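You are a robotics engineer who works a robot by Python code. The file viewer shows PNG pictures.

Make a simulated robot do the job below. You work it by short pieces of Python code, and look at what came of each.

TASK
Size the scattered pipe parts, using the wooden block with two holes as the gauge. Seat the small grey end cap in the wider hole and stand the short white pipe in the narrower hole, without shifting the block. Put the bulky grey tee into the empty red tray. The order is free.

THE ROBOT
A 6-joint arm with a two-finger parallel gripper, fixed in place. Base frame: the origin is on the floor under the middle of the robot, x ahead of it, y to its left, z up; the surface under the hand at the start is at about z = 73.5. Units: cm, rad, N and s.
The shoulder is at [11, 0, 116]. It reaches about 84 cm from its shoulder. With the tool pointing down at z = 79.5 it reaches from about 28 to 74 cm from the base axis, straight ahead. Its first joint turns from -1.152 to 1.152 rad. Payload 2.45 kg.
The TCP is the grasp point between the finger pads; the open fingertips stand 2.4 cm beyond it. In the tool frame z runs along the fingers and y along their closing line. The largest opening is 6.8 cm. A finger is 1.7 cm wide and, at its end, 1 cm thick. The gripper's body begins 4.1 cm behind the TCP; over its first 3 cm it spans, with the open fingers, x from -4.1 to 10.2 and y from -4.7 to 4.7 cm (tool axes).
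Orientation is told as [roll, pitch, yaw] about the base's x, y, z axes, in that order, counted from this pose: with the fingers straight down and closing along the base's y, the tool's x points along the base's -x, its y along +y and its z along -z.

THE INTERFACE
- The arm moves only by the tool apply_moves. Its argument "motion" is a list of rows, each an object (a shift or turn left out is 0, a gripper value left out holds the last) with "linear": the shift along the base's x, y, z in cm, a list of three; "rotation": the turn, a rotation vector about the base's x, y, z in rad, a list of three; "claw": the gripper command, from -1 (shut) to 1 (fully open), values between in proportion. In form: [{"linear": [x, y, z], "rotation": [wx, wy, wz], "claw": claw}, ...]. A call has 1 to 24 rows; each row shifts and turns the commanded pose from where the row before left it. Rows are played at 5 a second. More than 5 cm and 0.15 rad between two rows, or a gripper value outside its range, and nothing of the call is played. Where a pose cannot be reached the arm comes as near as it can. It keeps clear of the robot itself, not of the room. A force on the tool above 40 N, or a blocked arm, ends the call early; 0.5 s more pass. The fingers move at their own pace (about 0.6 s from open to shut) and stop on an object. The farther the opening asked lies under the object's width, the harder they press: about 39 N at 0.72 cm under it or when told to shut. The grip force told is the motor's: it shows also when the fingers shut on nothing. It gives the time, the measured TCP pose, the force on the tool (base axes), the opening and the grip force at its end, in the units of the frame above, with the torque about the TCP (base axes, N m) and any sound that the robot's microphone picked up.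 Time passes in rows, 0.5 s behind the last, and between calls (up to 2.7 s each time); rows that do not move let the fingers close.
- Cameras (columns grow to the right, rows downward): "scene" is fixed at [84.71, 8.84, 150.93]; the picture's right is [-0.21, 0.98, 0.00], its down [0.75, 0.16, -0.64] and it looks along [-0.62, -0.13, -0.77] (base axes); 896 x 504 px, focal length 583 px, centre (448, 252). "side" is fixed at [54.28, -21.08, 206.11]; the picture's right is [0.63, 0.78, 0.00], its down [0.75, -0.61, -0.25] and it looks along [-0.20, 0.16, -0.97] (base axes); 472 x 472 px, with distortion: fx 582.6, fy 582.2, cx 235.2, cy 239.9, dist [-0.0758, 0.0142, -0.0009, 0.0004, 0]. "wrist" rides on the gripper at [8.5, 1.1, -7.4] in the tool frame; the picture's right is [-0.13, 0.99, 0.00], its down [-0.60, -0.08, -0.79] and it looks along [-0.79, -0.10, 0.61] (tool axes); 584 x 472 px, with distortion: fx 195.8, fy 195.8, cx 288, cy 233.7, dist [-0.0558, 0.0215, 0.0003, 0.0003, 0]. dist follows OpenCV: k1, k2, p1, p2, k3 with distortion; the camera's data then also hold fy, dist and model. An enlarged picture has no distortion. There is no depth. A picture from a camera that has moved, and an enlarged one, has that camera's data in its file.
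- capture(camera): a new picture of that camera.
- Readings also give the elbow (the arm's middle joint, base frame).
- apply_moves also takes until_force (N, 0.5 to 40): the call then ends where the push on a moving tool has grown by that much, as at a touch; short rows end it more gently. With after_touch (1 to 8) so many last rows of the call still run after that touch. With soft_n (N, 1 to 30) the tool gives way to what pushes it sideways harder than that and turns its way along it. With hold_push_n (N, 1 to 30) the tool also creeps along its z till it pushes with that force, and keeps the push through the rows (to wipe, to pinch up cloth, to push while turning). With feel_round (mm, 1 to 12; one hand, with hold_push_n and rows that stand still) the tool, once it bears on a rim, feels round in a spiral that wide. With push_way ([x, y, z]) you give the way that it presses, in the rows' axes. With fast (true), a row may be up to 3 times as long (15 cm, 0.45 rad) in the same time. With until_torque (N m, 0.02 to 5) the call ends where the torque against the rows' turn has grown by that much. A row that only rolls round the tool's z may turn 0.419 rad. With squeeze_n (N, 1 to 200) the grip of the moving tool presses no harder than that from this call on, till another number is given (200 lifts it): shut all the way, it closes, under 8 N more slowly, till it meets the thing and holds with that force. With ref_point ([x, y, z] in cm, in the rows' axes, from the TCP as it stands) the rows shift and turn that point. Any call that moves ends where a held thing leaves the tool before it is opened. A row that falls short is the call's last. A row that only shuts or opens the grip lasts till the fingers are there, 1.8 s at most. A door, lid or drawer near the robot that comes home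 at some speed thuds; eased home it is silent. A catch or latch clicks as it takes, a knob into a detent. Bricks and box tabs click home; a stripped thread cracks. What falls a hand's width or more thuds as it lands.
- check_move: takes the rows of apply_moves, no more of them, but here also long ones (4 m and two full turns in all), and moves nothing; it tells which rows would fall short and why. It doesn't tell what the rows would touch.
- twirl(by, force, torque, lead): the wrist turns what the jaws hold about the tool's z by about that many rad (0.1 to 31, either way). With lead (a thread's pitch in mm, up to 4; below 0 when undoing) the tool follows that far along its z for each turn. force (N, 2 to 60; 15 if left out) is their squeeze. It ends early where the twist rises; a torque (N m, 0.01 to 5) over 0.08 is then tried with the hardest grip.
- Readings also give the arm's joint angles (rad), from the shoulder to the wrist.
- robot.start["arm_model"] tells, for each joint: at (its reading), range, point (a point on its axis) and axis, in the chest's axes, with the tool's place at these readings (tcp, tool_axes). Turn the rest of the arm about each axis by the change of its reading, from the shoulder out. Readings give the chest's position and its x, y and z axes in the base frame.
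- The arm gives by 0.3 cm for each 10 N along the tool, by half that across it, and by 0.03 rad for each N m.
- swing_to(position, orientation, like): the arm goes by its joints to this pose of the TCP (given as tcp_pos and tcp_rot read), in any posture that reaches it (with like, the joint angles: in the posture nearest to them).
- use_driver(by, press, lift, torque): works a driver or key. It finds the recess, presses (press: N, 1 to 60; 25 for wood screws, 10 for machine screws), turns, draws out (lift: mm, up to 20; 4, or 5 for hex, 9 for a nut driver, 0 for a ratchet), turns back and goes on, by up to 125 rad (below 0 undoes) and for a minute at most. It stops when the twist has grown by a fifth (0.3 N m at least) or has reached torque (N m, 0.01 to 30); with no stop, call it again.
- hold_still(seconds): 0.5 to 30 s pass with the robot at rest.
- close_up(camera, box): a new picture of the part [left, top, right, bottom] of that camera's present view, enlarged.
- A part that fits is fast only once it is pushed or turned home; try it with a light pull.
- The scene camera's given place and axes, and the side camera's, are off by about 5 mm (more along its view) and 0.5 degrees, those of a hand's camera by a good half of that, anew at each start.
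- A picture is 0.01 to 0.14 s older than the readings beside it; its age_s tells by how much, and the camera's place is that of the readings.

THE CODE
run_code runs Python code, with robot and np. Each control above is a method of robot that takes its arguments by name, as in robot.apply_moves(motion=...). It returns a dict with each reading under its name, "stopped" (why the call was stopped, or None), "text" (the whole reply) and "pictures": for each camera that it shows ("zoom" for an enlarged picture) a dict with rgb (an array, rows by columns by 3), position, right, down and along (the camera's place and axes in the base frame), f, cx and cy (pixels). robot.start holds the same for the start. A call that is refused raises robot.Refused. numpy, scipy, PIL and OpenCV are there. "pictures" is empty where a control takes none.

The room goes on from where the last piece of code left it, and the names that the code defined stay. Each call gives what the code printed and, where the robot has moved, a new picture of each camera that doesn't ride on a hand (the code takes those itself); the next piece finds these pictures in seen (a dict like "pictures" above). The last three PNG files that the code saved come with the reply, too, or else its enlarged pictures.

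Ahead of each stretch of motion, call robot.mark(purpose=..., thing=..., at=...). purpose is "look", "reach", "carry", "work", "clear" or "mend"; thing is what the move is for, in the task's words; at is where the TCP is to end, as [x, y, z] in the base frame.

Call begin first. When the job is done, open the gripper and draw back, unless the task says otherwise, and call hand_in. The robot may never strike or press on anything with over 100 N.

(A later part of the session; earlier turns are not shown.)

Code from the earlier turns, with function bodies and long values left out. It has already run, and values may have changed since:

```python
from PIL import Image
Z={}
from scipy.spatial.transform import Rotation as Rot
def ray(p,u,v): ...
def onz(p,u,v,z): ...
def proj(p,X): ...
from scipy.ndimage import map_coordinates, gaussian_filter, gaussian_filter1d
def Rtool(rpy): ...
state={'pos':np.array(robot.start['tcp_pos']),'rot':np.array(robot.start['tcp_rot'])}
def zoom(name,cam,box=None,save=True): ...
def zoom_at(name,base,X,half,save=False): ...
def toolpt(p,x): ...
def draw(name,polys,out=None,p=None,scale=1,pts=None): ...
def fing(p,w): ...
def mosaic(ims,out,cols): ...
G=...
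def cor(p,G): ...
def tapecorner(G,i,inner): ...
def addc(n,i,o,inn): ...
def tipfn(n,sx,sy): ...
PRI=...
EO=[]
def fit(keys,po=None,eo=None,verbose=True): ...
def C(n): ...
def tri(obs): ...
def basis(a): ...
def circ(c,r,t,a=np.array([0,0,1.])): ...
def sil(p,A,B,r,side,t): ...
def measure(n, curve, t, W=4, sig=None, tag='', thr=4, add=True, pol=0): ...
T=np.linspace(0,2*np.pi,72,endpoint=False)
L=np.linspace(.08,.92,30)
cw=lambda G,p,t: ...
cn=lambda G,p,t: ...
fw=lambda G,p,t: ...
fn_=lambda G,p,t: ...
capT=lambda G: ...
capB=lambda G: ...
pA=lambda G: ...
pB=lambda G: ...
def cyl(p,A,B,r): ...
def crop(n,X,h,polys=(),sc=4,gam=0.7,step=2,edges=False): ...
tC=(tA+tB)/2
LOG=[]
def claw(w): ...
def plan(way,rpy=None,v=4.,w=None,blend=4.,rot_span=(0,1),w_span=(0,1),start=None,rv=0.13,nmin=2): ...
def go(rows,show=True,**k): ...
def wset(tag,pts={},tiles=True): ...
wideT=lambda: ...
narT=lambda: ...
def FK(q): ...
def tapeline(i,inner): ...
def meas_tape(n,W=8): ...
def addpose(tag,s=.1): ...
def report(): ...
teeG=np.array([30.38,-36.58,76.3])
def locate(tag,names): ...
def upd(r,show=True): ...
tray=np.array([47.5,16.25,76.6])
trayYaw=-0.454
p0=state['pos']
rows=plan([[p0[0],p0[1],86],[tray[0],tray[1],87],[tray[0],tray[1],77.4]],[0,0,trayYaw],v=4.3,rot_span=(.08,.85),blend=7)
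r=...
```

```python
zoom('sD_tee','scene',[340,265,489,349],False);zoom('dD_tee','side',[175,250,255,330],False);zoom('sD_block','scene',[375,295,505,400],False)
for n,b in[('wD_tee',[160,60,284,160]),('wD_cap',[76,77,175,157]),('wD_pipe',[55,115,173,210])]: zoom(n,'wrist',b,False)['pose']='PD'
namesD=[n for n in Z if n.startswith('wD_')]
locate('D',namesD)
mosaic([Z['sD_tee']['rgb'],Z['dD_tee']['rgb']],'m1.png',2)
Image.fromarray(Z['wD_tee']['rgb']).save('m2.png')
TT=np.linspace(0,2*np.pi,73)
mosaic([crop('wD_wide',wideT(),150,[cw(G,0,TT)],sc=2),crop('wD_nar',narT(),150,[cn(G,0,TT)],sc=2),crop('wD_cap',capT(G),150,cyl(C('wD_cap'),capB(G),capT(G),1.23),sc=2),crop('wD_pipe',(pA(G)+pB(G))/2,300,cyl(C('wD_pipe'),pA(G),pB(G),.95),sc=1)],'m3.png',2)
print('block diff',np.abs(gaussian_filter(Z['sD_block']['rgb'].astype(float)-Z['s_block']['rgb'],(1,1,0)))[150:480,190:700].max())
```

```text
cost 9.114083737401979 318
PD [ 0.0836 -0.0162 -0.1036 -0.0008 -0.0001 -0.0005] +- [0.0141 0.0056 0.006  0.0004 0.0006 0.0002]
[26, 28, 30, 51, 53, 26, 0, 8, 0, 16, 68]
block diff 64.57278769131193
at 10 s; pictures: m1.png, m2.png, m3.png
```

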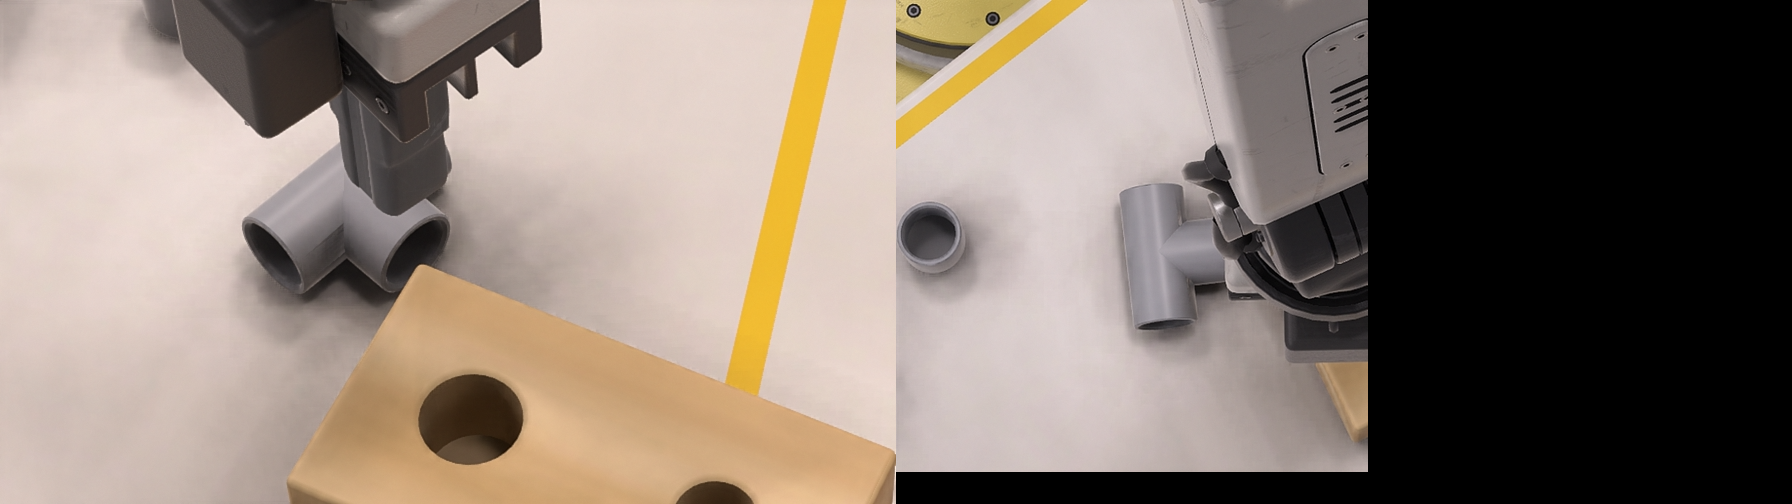

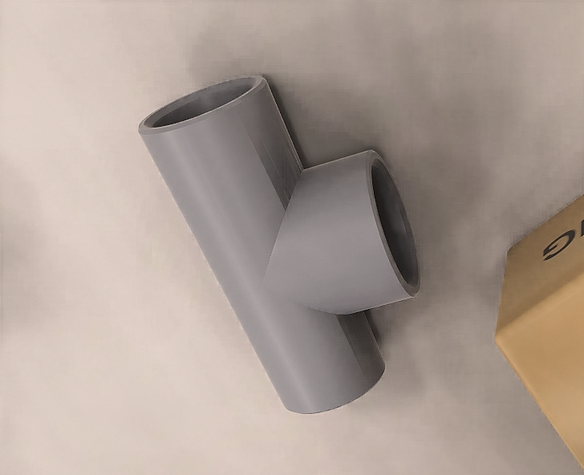

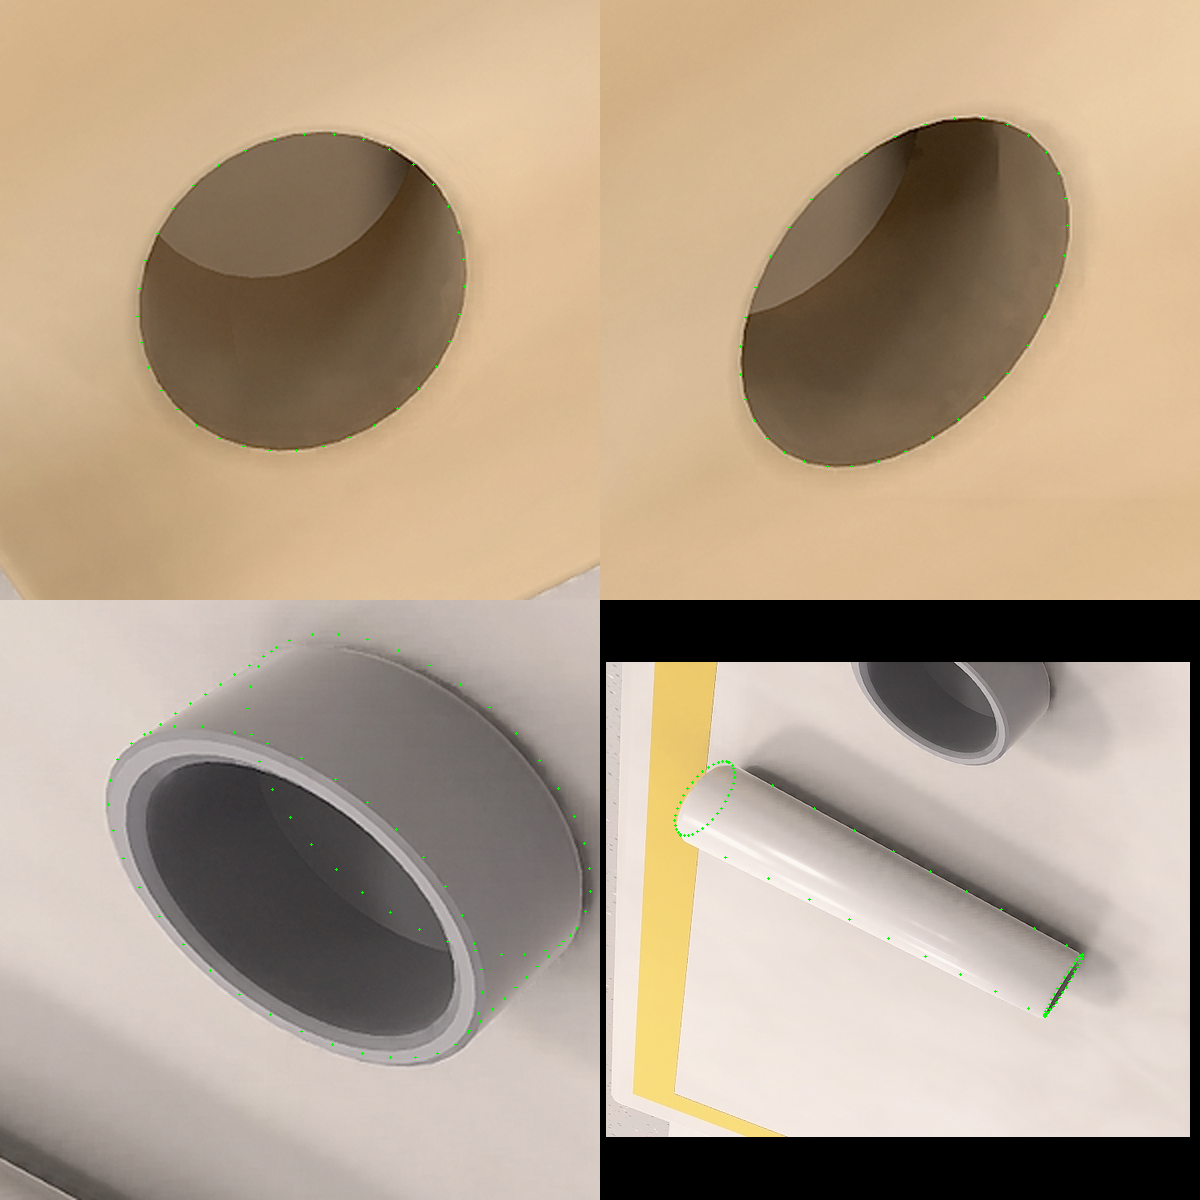

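```python
zc=G['zt'][0]+1.24
e1=tri([('wD_tee',202,105),('dD_tee',1151-896,188)]);e2=tri([('sD_tee',273,255),('dD_tee',1166-896,324)]);e3=tri([('sD_tee',416,252),('wD_tee',393,223)])
print(e1,e2,e3)
tA2,tB2,tE2=[np.r_[e[0][:2],zc] for e in(e1,e2,e3)];tC2=(tA2+tB2)/2
ax=(tB2-tA2)/np.linalg.norm(tB2-tA2);print(tC2,np.arctan2(ax[1],ax[0]),np.linalg.norm(tB2-tA2),np.linalg.norm(tE2-tC2),(tE2-tC2)@ax)
mosaic([crop(n,tC2,200,cyl(C(n),tA2,tB2,1.24)+cyl(C(n),tC2,tE2,1.24)[1:],sc=1) for n in['sD_tee','dD_tee','wD_tee']],'m1.png',3)
p=C('wD');print('vision tcp',p['position']-p['R']@[8.8,1.18,-7.6],state['pos'])
zoom('wD_fing','wrist',[225,175,349,275],False)['pose']='PD'
mosaic([crop(n,toolpt(Z[n],[0,0,1])[0],h,[np.vstack([np.linspace(P[i],P[i+1],12) for i in range(3)]) for P in fing(Z[n],0)[:1]],sc=s,step=1,gam=.6) for n,h,s in[('wD_fing',200,2),('sD_tee',100,4)]],'m2.png',2)
```

```text
(array([32.35, -9.28, 74.95]), [0.05, 0.05]) (array([ 36.79, -12.13,  74.8 ]), [0.01, 0.01]) (array([35.93, -8.51, 74.73]), [0.01, 0.01])
[ 34.57  -10.705  74.742] -0.5706541864654209 5.275992797569002 2.5821744712547985 -0.041196038042386425
vision tcp [40.296 -7.183 86.984] [40.303 -7.221 86.961]
at 10 s; pictures: m1.png, m2.png
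```

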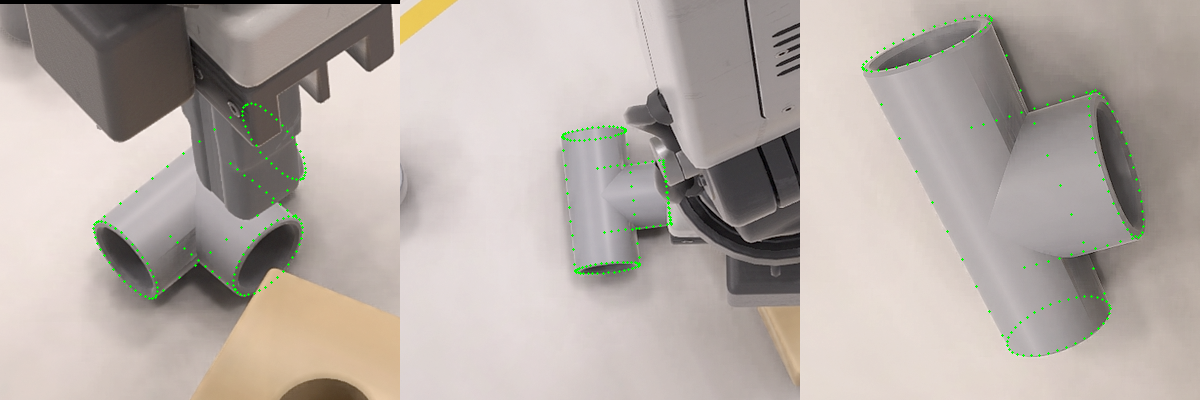

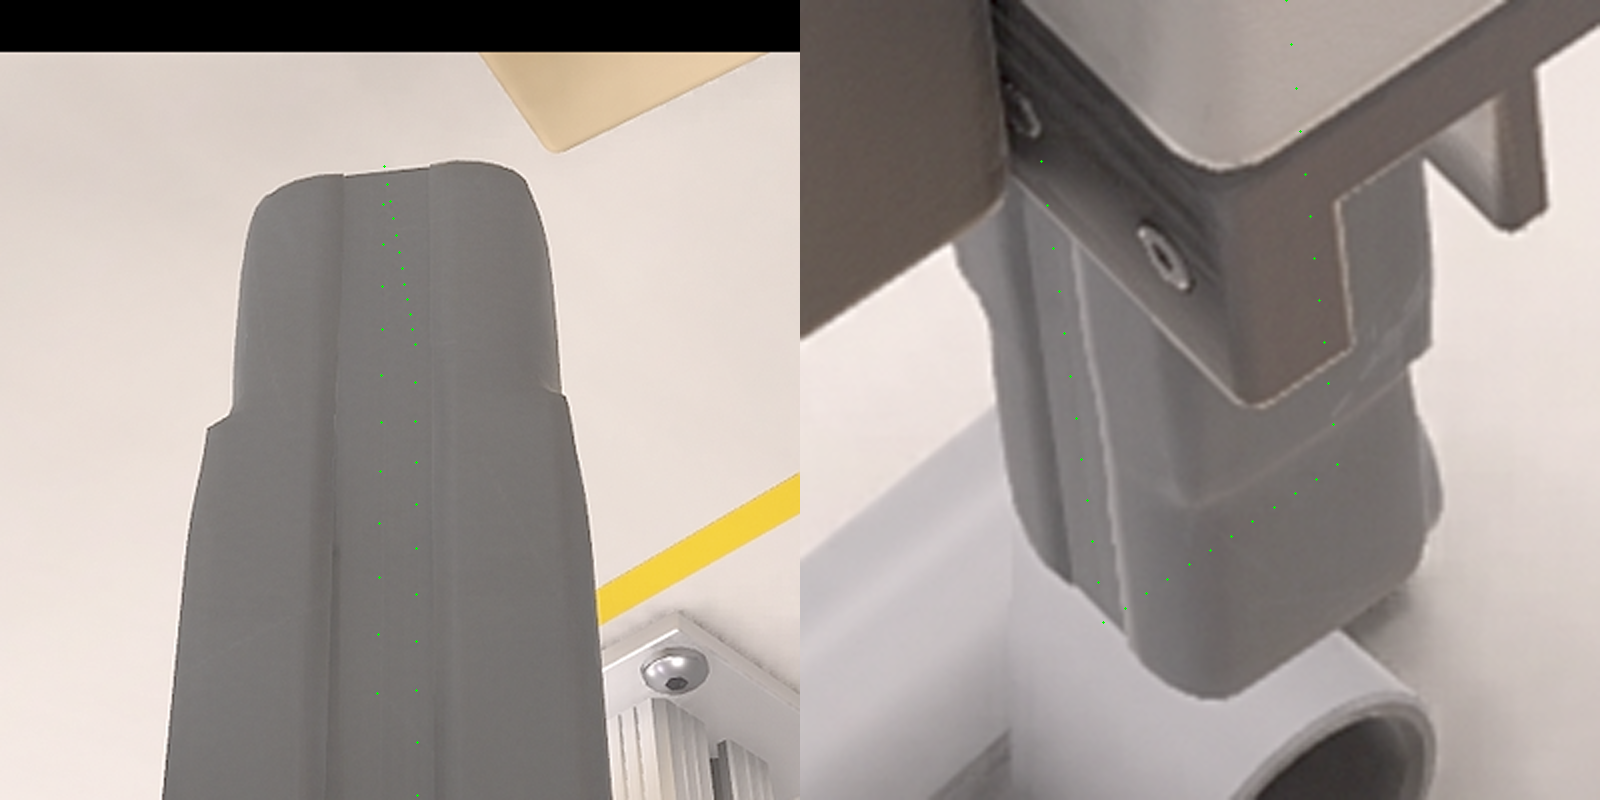

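```python
teeG=np.r_[tC2[:2]-2.2*ax[:2],76.25]
robot.mark(purpose='mend',thing='bulky grey tee',at=[float(x) for x in teeG])
r=go(plan([teeG+[0,0,8],teeG+[0,0,3]],[0,0,-0.572],v=3,w=4.8,rot_span=(0,.8)),squeeze_n=200)
r=go(plan([teeG],v=1.2),until_force=6)
print('off',(state['pos']-teeG)@ax,state['pos']-teeG)
wset('F',{'tee':(tC2,70)})
zoom('sF','scene',[320,245,469,329],False)
mosaic([Z['wF_tee']['rgb'],Z['sF']['rgb']],'m1.png',2)
```

```text
t: 11.5
tcp_pos: [32.95, -9.48, 79.19]
tcp_rot: [0.003, -0.003, -0.575]
force: [-0.3, 0.8, 0.4]
ft_torque: [-0.02, 0.02, 0.01]
gripper_width: 4.81
gripper_force: 0.0
joint angles: [0.41, 0.984, 0.0, 2.363, -0.007, -0.209, 0.171]
joints allow a turn about the tool's z of: [2.793, -3.142] 
est [32.915 -9.481 79.26 ] [ 0.003 -0.003 -0.575] stopped None
t: 13.3
tcp_pos: [32.56, -9.48, 76.31]
tcp_rot: [0.003, -0.001, -0.575]
force: [-0.1, 0.7, 0.2]
ft_torque: [0.02, -0.01, -0.04]
gripper_width: 4.81
gripper_force: 0.0
joint angles: [0.415, 1.101, 0.0, 2.3, -0.005, -0.262, 0.164]
joints allow a turn about the tool's z of: [2.793, -3.142] 
est [32.59  -9.48  76.221] [ 0.002 -0.002 -0.575] stopped None
off -0.12814810596848922 [-0.129  0.036 -0.029]
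cam in tool [ 8.497  1.24  -7.481] [-0.787 -0.103  0.608] [-0.129  0.992  0.   ]
at 13 s; pictures: scene, side, m1.png
```

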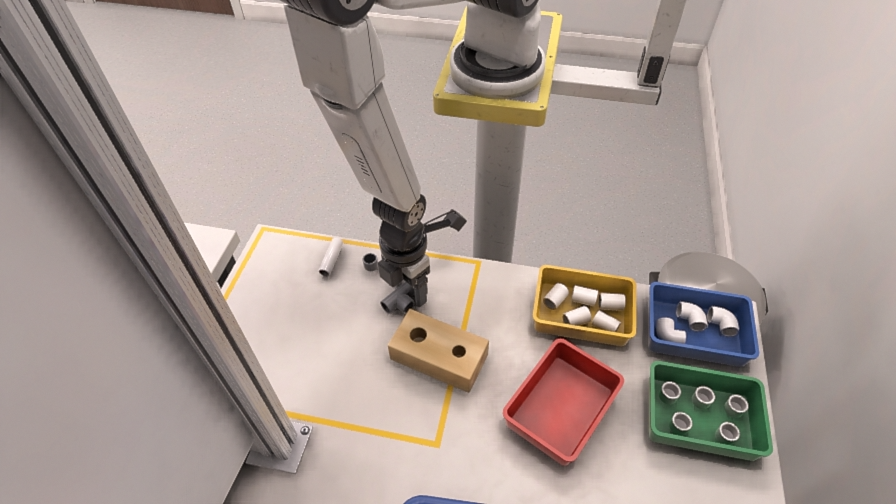

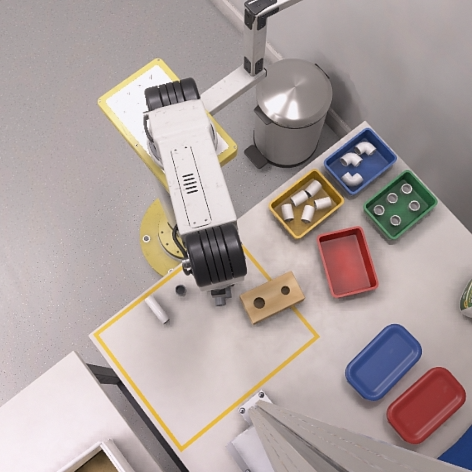

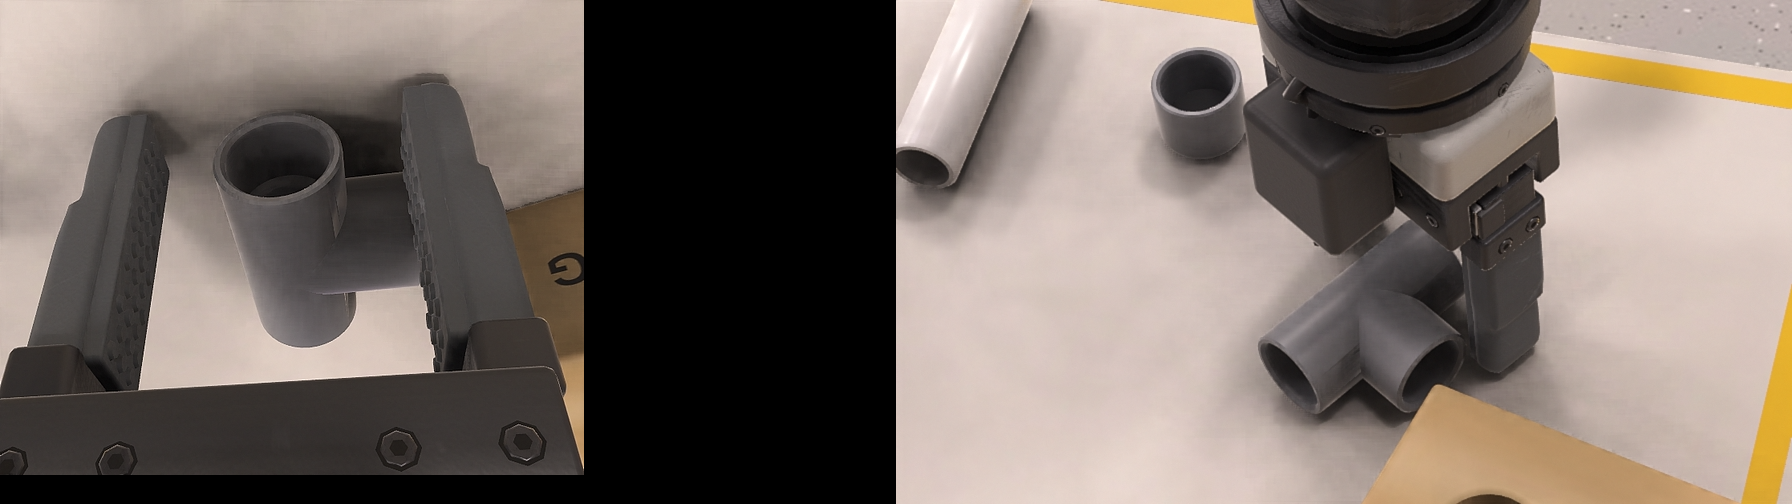

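```python
r=go([{'claw':-1}])
zoom('wG','wrist',[200,100,374,240],False)
if 2.1<r['gripper_width']<2.7:
    robot.mark(purpose='carry',thing='bulky grey tee',at=[45.2,16.8,76.6])
    r=go(plan([state['pos']+[0,0,3.5]],v=1.5))
    zoom('wH','wrist',[200,100,374,240],False)
    zoom('sH','scene',[320,235,469,319],False)
    mosaic([Z['wG']['rgb'],Z['wH']['rgb']],'m1.png',2);Image.fromarray(Z['sH']['rgb']).save('m2.png')
```

```text
t: 14.1
tcp_pos: [32.46, -9.46, 76.29]
tcp_rot: [0.003, -0.003, -0.575]
force: [-1.6, -1.2, 2.2]
mean force: [-0.02, 0.12, 0.69]
ft_torque: [-0.03, -0.07, -0.01]
gripper_width: 2.39
gripper_force: 39.1
joint angles: [0.415, 1.098, 0.0, 2.304, -0.005, -0.264, 0.164]
joints allow a turn about the tool's z of: [2.793, -3.142] 
est [32.529 -9.46  76.287] [ 0.002 -0.003 -0.575] stopped None
t: 15.3
tcp_pos: [32.5, -9.55, 79.76]
tcp_rot: [0.003, -0.001, -0.575]
force: [-0.3, 0.4, -0.7]
ft_torque: [-0.04, -0.03, 0.01]
gripper_width: 2.39
gripper_force: 38.7
joint angles: [0.421, 0.967, 0.0, 2.379, -0.007, -0.208, 0.161]
joints allow a turn about the tool's z of: [2.793, -3.142] 
est [32.567 -9.609 79.754] [ 0.003 -0.002 -0.575] stopped None
at 15 s; pictures: scene, side, m1.png, m2.png
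```

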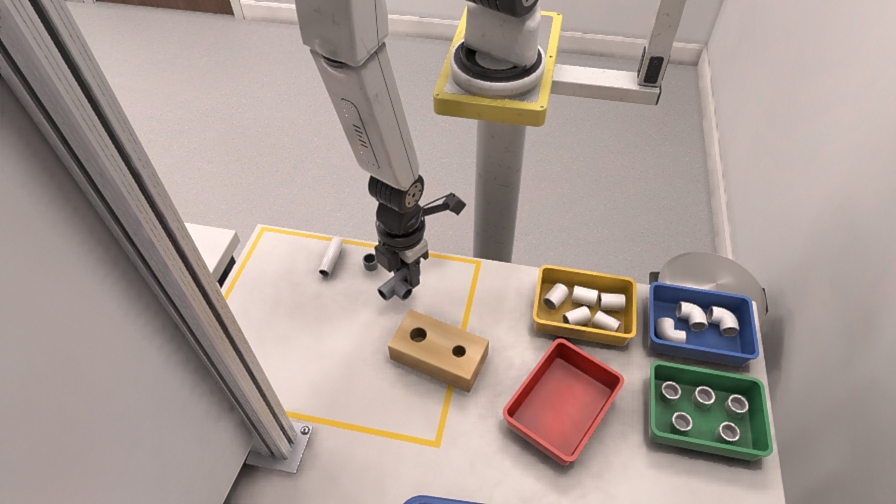

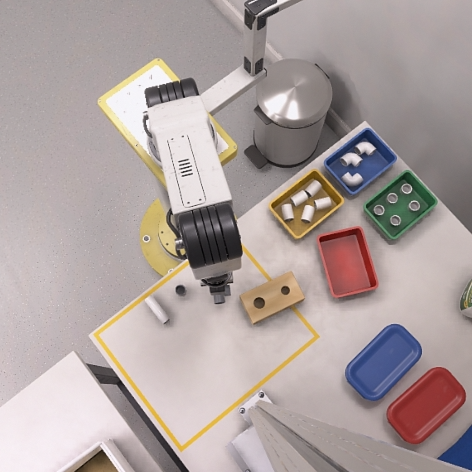

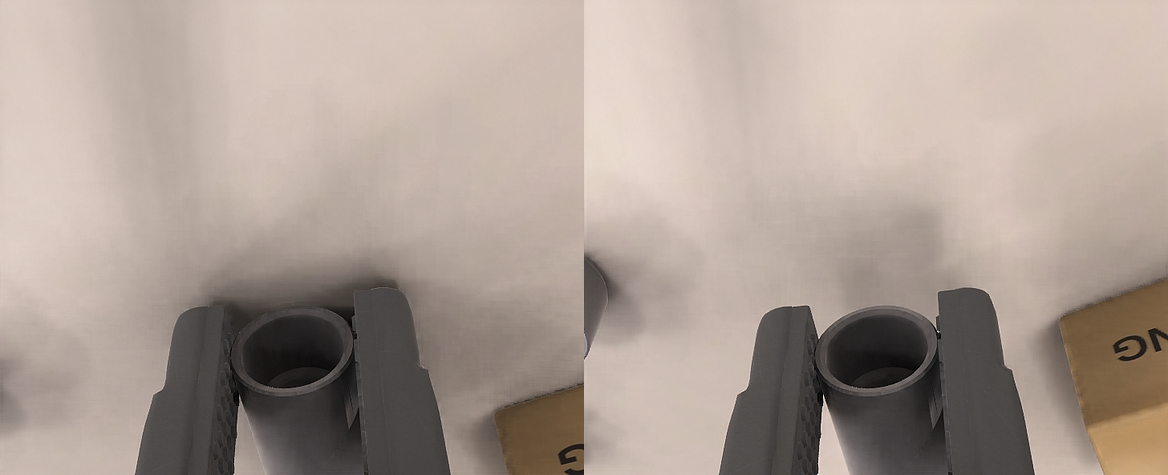

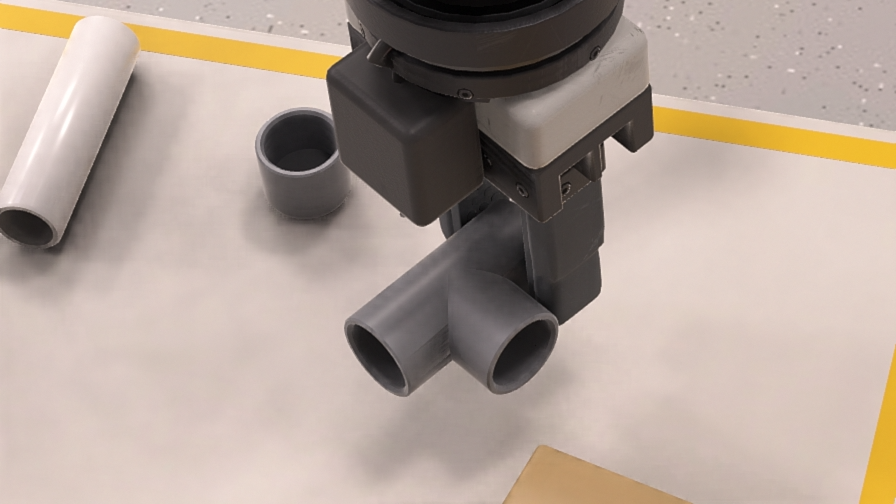

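```python
cmd={'pos':np.array([32.52,-9.55,79.74]),'R':Rot.from_euler('xyz',[0,0,-.569])}
def cplan(way,rpy=None,**k): return plan(way,rpy,start=(cmd['pos'],cmd['R'].as_euler('xyz')),**k)
HIST=[]
def go(rows,show=True,**k):
    assert len(rows)<=24,len(rows)
    r=upd(robot.apply_moves(motion=rows,**k),show)
    if r['stopped'] or 'hold_push_n' in k or 'soft_n' in k:
        cmd['pos']=state['pos'].copy();cmd['R']=Rot.from_euler('xyz',state['rot'])
    else:
        for row in rows:
            cmd['pos']=cmd['pos']+row.get('linear',[0,0,0]);cmd['R']=Rot.from_rotvec(row.get('rotation',[0,0,0]))*cmd['R']
    if show: print('cmd',cmd['pos'],'err',state['pos']-cmd['pos'],(Rot.from_euler('xyz',state['rot'])*cmd['R'].inv()).as_rotvec())
    HIST.append((cmd['pos'].copy(),state['pos'].copy(),r['joint angles']))
    return r
tray=np.array([45.2,16.9,76.6])
robot.mark(purpose='carry',thing='bulky grey tee',at=[float(x) for x in tray])
r=go(cplan([[32.5,-9.3,83.5],[tray[0],tray[1],84.5],[tray[0],tray[1],77.4]],[0,0,trayYaw],v=3.2,blend=5,rot_span=(.1,.8)))
wset('I',{'wide':(wideT(),40),'nar':(narT(),40)})
if r['stopped'] is None:
    r=go([{'linear':[0,0,-.2]}]*6,until_force=2.5)
zoom('sJ','scene',[490,325,640,475],False);zoom('wJ','wrist',None,False)
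mosaic([Z['wJ']['rgb'],Z['sJ']['rgb']],'m1.png',2)
```

```text
t: 18.5
tcp_pos: [45.14, 16.91, 77.52]
tcp_rot: [0.005, -0.001, -0.459]
force: [0.0, 0.0, -0.4]
ft_torque: [-0.01, 0.02, -0.03]
gripper_width: 2.39
gripper_force: 39.2
joint angles: [-0.461, 1.077, 0.0, 1.888, 0.003, 0.171, 0.915]
joints allow a turn about the tool's z of: [2.094, -3.84] 
est [45.218 16.978 77.521] [ 0.005 -0.002 -0.458] stopped None
cmd [45.2 16.9 77.4] err [0.018 0.078 0.121] [ 0.004 -0.004 -0.004]
cam in tool [ 8.376  1.254 -7.44 ] [-0.787 -0.104  0.609] [-0.131  0.991  0.   ]
t: 20.2
tcp_pos: [45.15, 16.86, 76.55]
tcp_rot: [0.003, -0.001, -0.459]
force: [0.2, -0.6, 0.2]
ft_torque: [-0.01, -0.03, -0.02]
gripper_width: 2.39
gripper_force: 39.4
joint angles: [-0.461, 1.105, 0.0, 1.871, 0.003, 0.161, 0.916]
joints allow a turn about the tool's z of: [2.094, -3.84]
stopped in row 6: the force on the tool changed by as much as was asked; the commanded pose now lies on the row's line, as far along as the tool got 
est [45.19  16.95  76.589] [ 0.004 -0.002 -0.458] stopped stopped in row 6: the force on the tool changed by as much as was asked; the commanded pose now lies on the row's line, as far along as the tool got
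cmd [45.19  16.95  76.589] err [0. 0. 0.] [0. 0. 0.]
at 20 s; pictures: scene, side, m1.png
```

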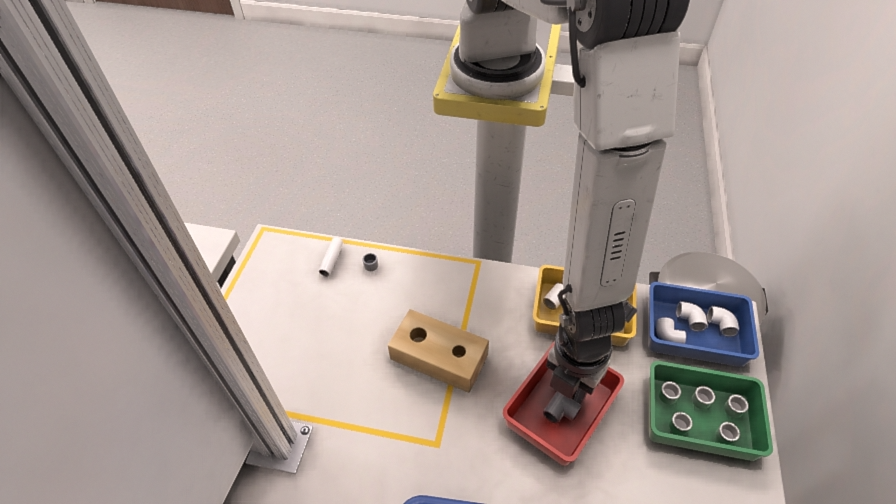

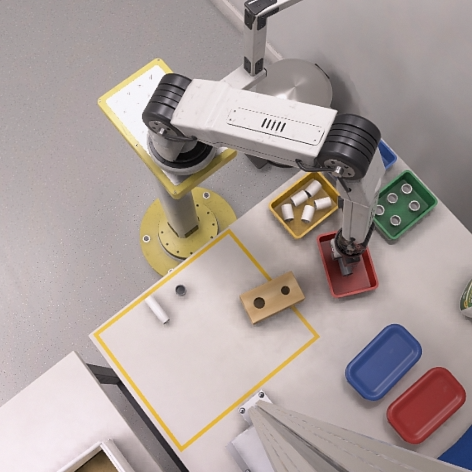

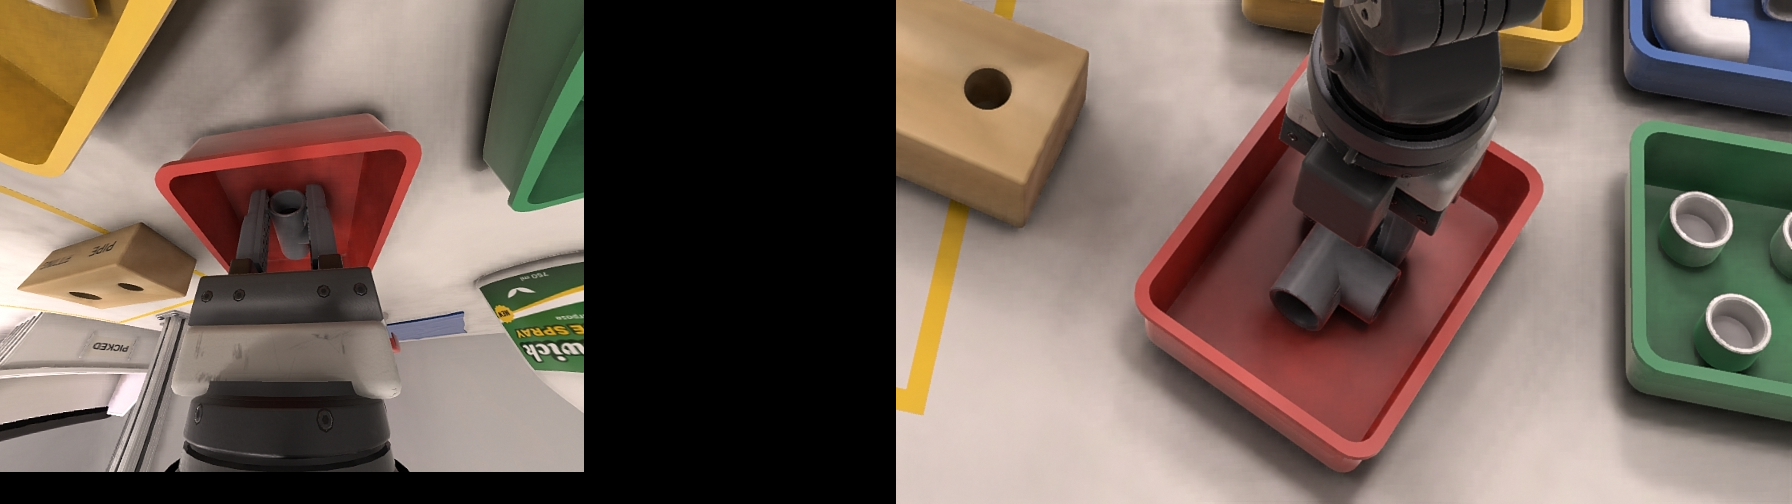

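```python
cmd['pos'][:2]=[45.2,16.9];cmd['R']=Rot.from_euler('xyz',[0,0,trayYaw])
for n in['wD_wide','wD_nar']: measure(n,cw,T,tag='wide');measure(n,cn,T,tag='narrow')
fit(['scene','side','wrist','zt','tape','zb','wide','narrow','tip','PA','PB','PC','PD'])
G['cap']=np.array([28.39,-17.12,2.0,1.225,1.04]);G['ch']=np.array([0.08]);PRI['ch']=(np.array([.08]),np.array([.03]))
capS=lambda s:(lambda G,p,t:sil(p,capB(G),capT(G),G['cap'][3],s,t))
capO=lambda G,p,t:circ(capT(G)-[0,0,G['ch'][0]],G['cap'][3],t)
capI=lambda G,p,t:circ(capT(G),G['cap'][4],t)
capL=lambda G,p,t:circ(capB(G)+[0,0,G['ch'][0]],G['cap'][3],t)
def facing(n,X,a=np.array([0,0,1.])):
    a,u,v=basis(a);d=C(n)['position']-X;return np.arctan2(d@v,d@u)
HA=np.linspace(-1.35,1.35,30)
for W in(7,3,3):
    for n in['wD_cap','s_parts','d_parts']:
        w=W if n[0]=='w' else 2.5;f=facing(n,capT(G))
        measure(n,capO,f+np.pi+HA,w,tag='capO');measure(n,capI,T,w if n[0]=='w' else 1.5,tag='capI')
        if n[0]=='w':measure(n,capL,f+HA,w,tag='capL',thr=2)
        if n[0]!='d':
            for s in(-1,1):measure(n,capS(s),L,w,tag=f'capS{s}',thr=2)
    fit(['cap','ch'],po=[],eo=[e for e in EO if e[5].startswith('cap')],verbose=W==3)
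G['pipe'][4]=.96;G['pin']=np.array([.78])
pipS=lambda s:(lambda G,p,t:sil(p,pA(G),pB(G),G['pipe'][4],s,t))
pipI=lambda G,p,t:circ(pB(G),G['pin'][0],t,pB(G)-pA(G))
pipE=lambda G,p,t:circ(pA(G),G['pipe'][4],t,pB(G)-pA(G))
for W in(4,3):
    for n in['wD_pipe','s_parts','d_parts']:
        for s in(-1,1):measure(n,pipS(s),L,W,tag=f'pipS{s}',thr=2)
        if n[0]=='s':measure(n,pipI,T,W,tag='pipI')
        measure(n,pipE,facing(n,pA(G),pB(G)-pA(G))+HA,W,tag='pipE',thr=3)
    fit(['pipe','pin'],po=[],eo=[e for e in EO if e[5].startswith('pip')],verbose=W==3)
mosaic([crop('wD_cap',(capT(G)+capB(G))/2,150,[capO(G,0,TT),capI(G,0,TT),capL(G,0,TT)],sc=2,edges=True),crop('s_parts',(capT(G)+capB(G))/2,75,[capO(G,0,TT),capI(G,0,TT),capL(G,0,TT)],sc=4,edges=True),crop('s_parts',(pA(G)+pB(G))/2,150,cyl(C('s_parts'),pA(G),pB(G),G['pipe'][4]),sc=2,edges=True),crop('wD_pipe',(pA(G)+pB(G))/2,300,cyl(C('wD_pipe'),pA(G),pB(G),G['pipe'][4]),sc=1,edges=True)],'m3.png',2)
```

```text
cost 37.206221114770536 2165
scene [-0.1595  0.1803 -0.4501 -0.012  -0.0059 -0.003 ] +- [0.117  0.1028 0.1437 0.0003 0.0006 0.0023]
side [ 0.1044  0.0733 -0.1909 -0.0036  0.0058 -0.0001] +- [0.1646 0.154  0.2622 0.001  0.0011 0.0023]
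wrist [ 0.4059  0.0135 -0.2763  0.0006  0.0007  0.0012] +- [0.0778 0.075  0.0899 0.0011 0.0011 0.0024]
zt [73.5145] +- [0.0947]
tape [ 23.6433  56.3994 -38.8677   0.8823   0.9053   0.0003] +- [0.0752 0.0748 0.1046 0.0304 0.0026 0.0023]
zb [77.5628] +- [0.0879]
wide [42.1655 -5.3686  1.2701] +- [0.0452 0.0358 0.0037]
narrow [43.6553  0.9472  1.0115] +- [0.0423 0.0301 0.0031]
tip [0.7618 3.461  2.4041] +- [0.0445 0.0265 0.0486]
PA [-0.0806  0.0046 -0.0187 -0.0008 -0.      0.0006] +- [0.0775 0.0778 0.0663 0.0011 0.0012 0.001 ]
PB [-0.0252 -0.0061  0.1047  0.0006 -0.0002 -0.0012] +- [0.074  0.0747 0.0625 0.0014 0.0013 0.0011]
PC [ 0.0486 -0.0206 -0.0557  0.0002 -0.0004  0.0011] +- [0.0737 0.0755 0.0669 0.0014 0.0011 0.0011]
PD [ 0.0558 -0.0195 -0.0685 -0.0004 -0.0001 -0.0006] +- [0.0643 0.0645 0.0592 0.0011 0.0011 0.001 ]
cost 53.96131022793293 434
cap [ 28.422  -17.1      2.0928   1.2343   1.0891] +- [0.0028 0.0042 0.0082 0.0022 0.0033]
ch [0.1599] +- [0.0078]
cost 53.846063792330916 432
cap [ 28.422  -17.0999   2.0926   1.2341   1.0895] +- [0.0028 0.0042 0.0082 0.0022 0.0033]
ch [0.1598] +- [0.0078]
cost 27.238689946181882 338
pipe [ 25.0802 -23.9839  32.0378 -23.9805   0.9961] +- [0.0048 0.0058 0.0079 0.0054 0.0021]
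pin [0.7824] +- [0.0071]
at 20 s; pictures: m3.png
```

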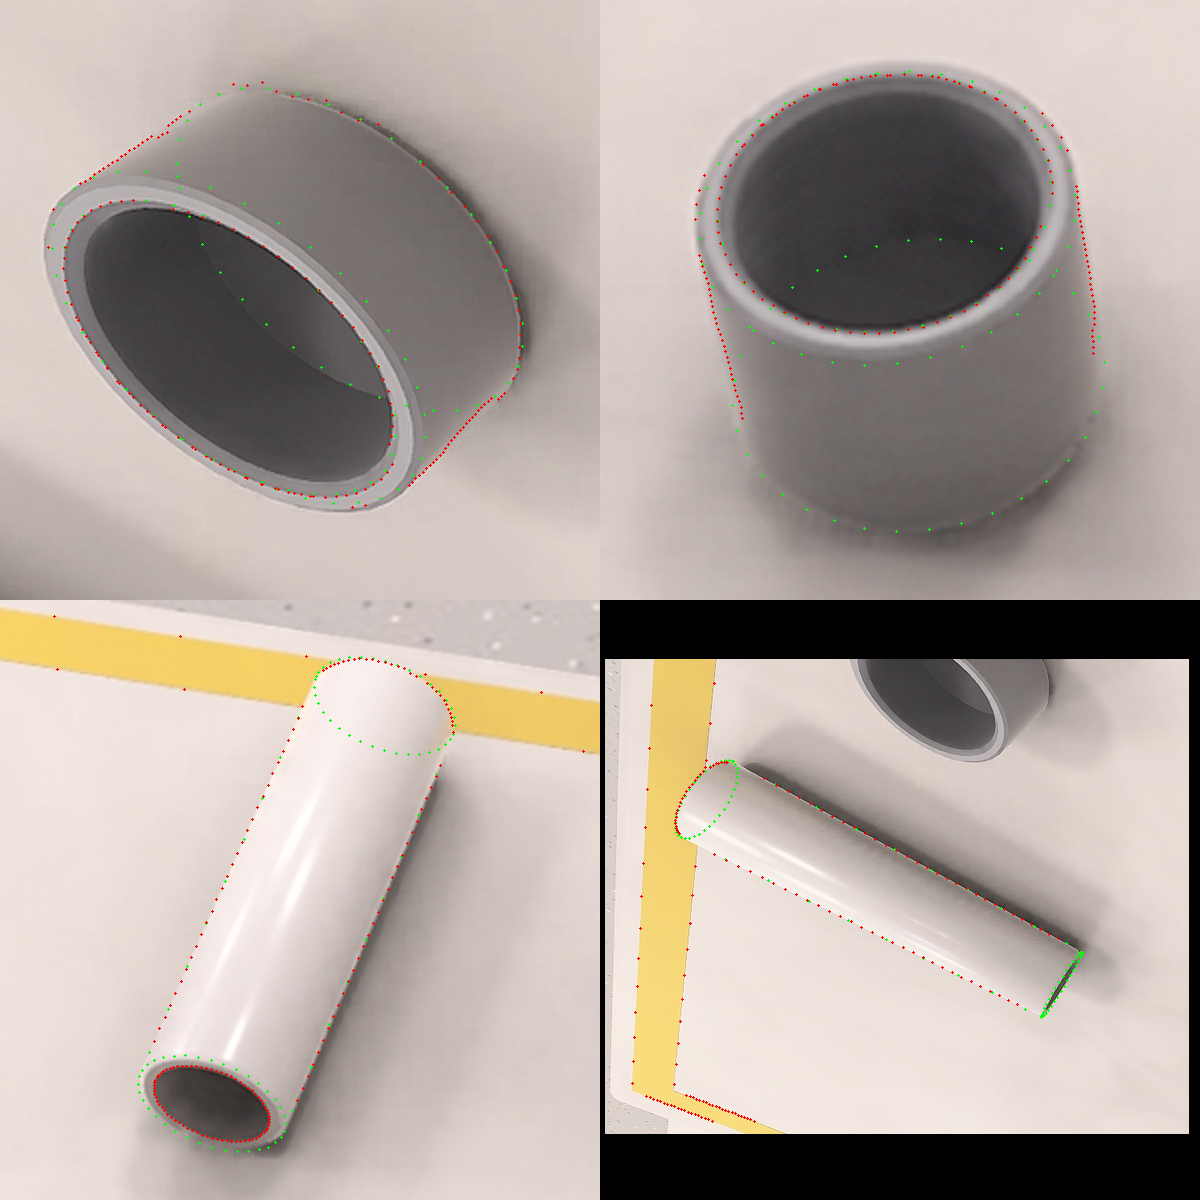

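```python
EOparts=[e for e in EO if e[5].startswith(('cap','pip'))];EO[:]=[e for e in EO if not e[5].startswith(('cap','pip'))]
robot.mark(purpose='clear',thing='bulky grey tee',at=[45.2,16.9,83.])
r=go([{'claw':claw(4.2)}],show=False)
capG=np.array([28.41,-17.11,77.05])
robot.mark(purpose='reach',thing='small grey end cap',at=[float(x) for x in capG])
rows=cplan([[45.1,16.95,85.5],[capG[0],capG[1],85.5],capG+[0,0,2.2]],v=4,blend=5)
print(len(rows),robot.check_move(motion=rows+[{'linear':[0,0,-2.2]}])['text'])
r=go(rows)
namesK=wset('K',{'cap':(capT(G),45)})
locate('K',namesK)
def vtcp(n): 
    p=C(n);return p['position']-p['R']@[8.8,1.18,-7.62]
print('vision tcp',vtcp('wK'))
zoom('sK','scene',[490,325,640,475],False)
mosaic([Z['wK']['rgb'],crop('wK_cap',(capT(G)+capB(G))/2,118,[capO(G,0,TT),capI(G,0,TT),capL(G,0,TT)],sc=2)],'m1.png',2);Image.fromarray(Z['sK']['rgb']).save('m2.png')
```

```text
15 every row is in reach
t: 24.1
tcp_pos: [28.37, -17.05, 79.21]
tcp_rot: [0.002, 0.004, -0.459]
force: [0.3, 1.3, -0.2]
ft_torque: [0.01, 0.01, 0.02]
gripper_width: 4.21
gripper_force: 0.1
joint angles: [0.771, 0.983, 0.0, 2.346, 0.0, -0.183, -0.314]
joints allow a turn about the tool's z of: [3.316, -2.618] 
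est [ 28.435 -16.963  79.234] [ 0.002  0.004 -0.458] stopped None
cmd [ 28.41 -17.11  79.25] err [ 0.025  0.147 -0.016] [ 0.003  0.003 -0.004]
cam in tool [ 8.571  1.247 -7.47 ] [-0.786 -0.101  0.61 ] [-0.128  0.992 -0.001]
cost 4.790899981859113 189
PK [ 0.1311 -0.076  -0.1028 -0.0031 -0.0002  0.0002] +- [0.0037 0.0354 0.0122 0.0011 0.0008 0.0003]
[0, 25, 39, 52, 19, 42, 0]
vision tcp [ 28.441 -16.866  79.24 ]
at 24 s; pictures: scene, side, m1.png, m2.png
```

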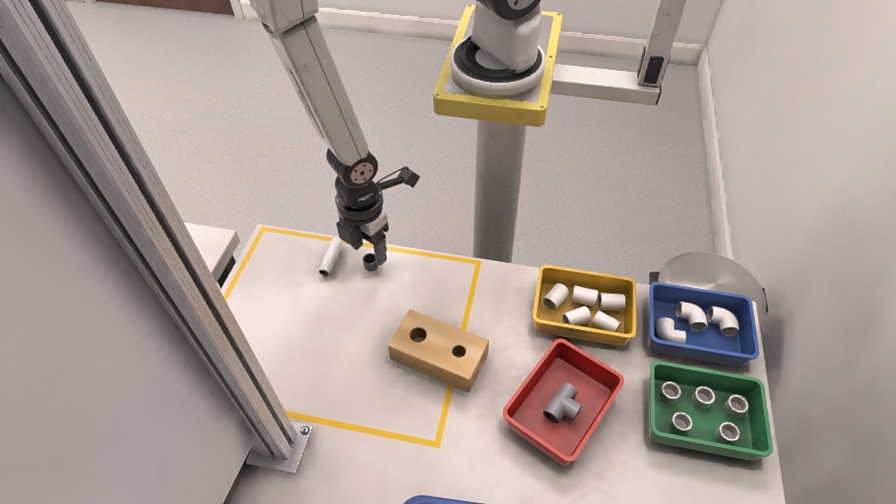

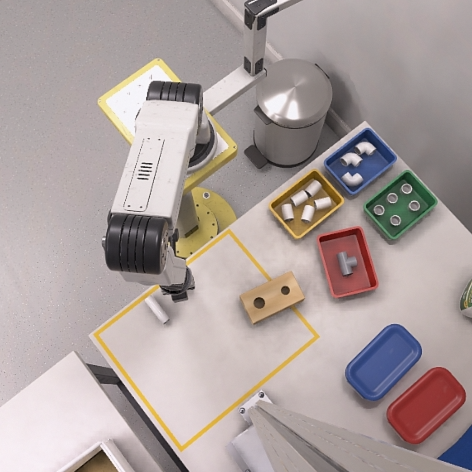

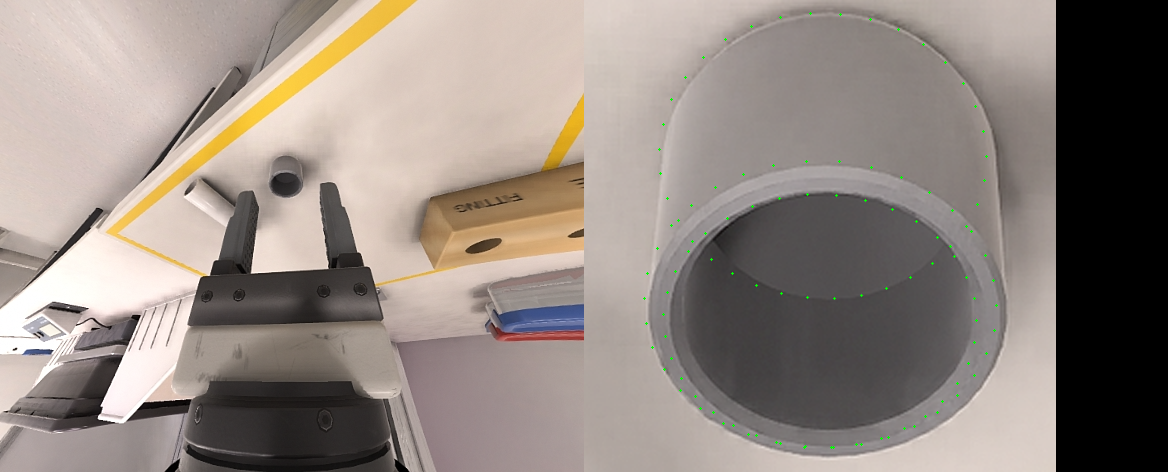

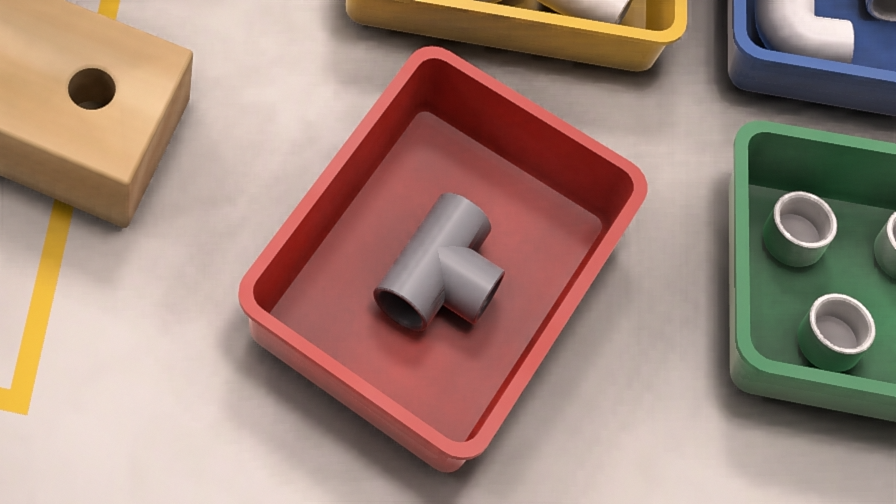

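```python
r=go(cplan([capG+[0,-.1,0]],v=1.0))
namesL=wset('L',{'cap':(capT(G),45)})
locate('L',namesL);print('vision tcp',vtcp('wL'),'cap in tool',Z['wL']['R'].T@(capT(G)-vtcp('wL')))
o=Z['wL']['R'].T@(capT(G)-vtcp('wL'))
if abs(o[0])<.2 and abs(o[1])<.3:
    r=go([{'claw':-1}],squeeze_n=35)
    namesM=wset('M',{'cap':(capT(G),45)})
    locate('M',namesM)
    zoom('sM','scene',[295,215,444,299],False)
    mosaic([crop(n,(capT(G)+capB(G))/2,200,[capO(G,0,TT),capI(G,0,TT),capL(G,0,TT)],sc=2) for n in['wL_cap','wM_cap']],'m1.png',2);Image.fromarray(Z['sM']['rgb']).save('m2.png')
```

```text
t: 25.2
tcp_pos: [28.38, -17.07, 76.88]
tcp_rot: [0.001, 0.004, -0.459]
force: [-0.6, 0.3, -0.3]
ft_torque: [0.01, 0.01, 0.02]
gripper_width: 4.21
gripper_force: 0.1
joint angles: [0.778, 1.068, 0.0, 2.293, 0.002, -0.216, -0.321]
joints allow a turn about the tool's z of: [3.316, -2.618] 
est [ 28.404 -17.122  76.929] [ 0.001  0.004 -0.459] stopped None
cmd [ 28.41 -17.21  77.05] err [-0.006  0.088 -0.121] [ 0.002  0.003 -0.005]
cam in tool [ 8.39   1.186 -7.599] [-0.788 -0.1    0.608] [-0.126  0.992 -0.001]
cost 2.8654343612461095 144
PL [-0.0178  0.007  -0.2046 -0.0009  0.0002 -0.0008] +- [0.0039 0.049  0.0125 0.0014 0.0013 0.0004]
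[0, 28, 25, 52, 11, 16, 0]
vision tcp [ 28.405 -17.086  76.977] cap in tool [-0.026 -0.006  1.369]
t: 26.2
tcp_pos: [28.39, -17.07, 76.88]
tcp_rot: [0.001, 0.004, -0.459]
force: [0.5, -0.4, -0.1]
mean force: [-0.2, 0.0, -0.12]
ft_torque: [-0.02, 0.01, 0.01]
gripper_width: 2.42
gripper_force: 33.9
joint angles: [0.777, 1.068, 0.0, 2.293, 0.002, -0.216, -0.321]
joints allow a turn about the tool's z of: [3.316, -2.618] 
est [ 28.419 -17.109  76.929] [ 0.001  0.004 -0.458] stopped None
cmd [ 28.41 -17.21  77.05] err [ 0.009  0.101 -0.121] [ 0.002  0.003 -0.004]
cam in tool [ 8.388  1.177 -7.599] [-0.788 -0.1    0.608] [-0.127  0.992 -0.001]
cost 2.712551062043901 140
PM [-0.0179  0.0005 -0.2042 -0.0007  0.0002 -0.0007] +- [0.0039 0.049  0.0125 0.0014 0.0013 0.0004]
[0, 26, 24, 52, 11, 15, 0]
at 26 s; pictures: scene, side, m1.png, m2.png
```

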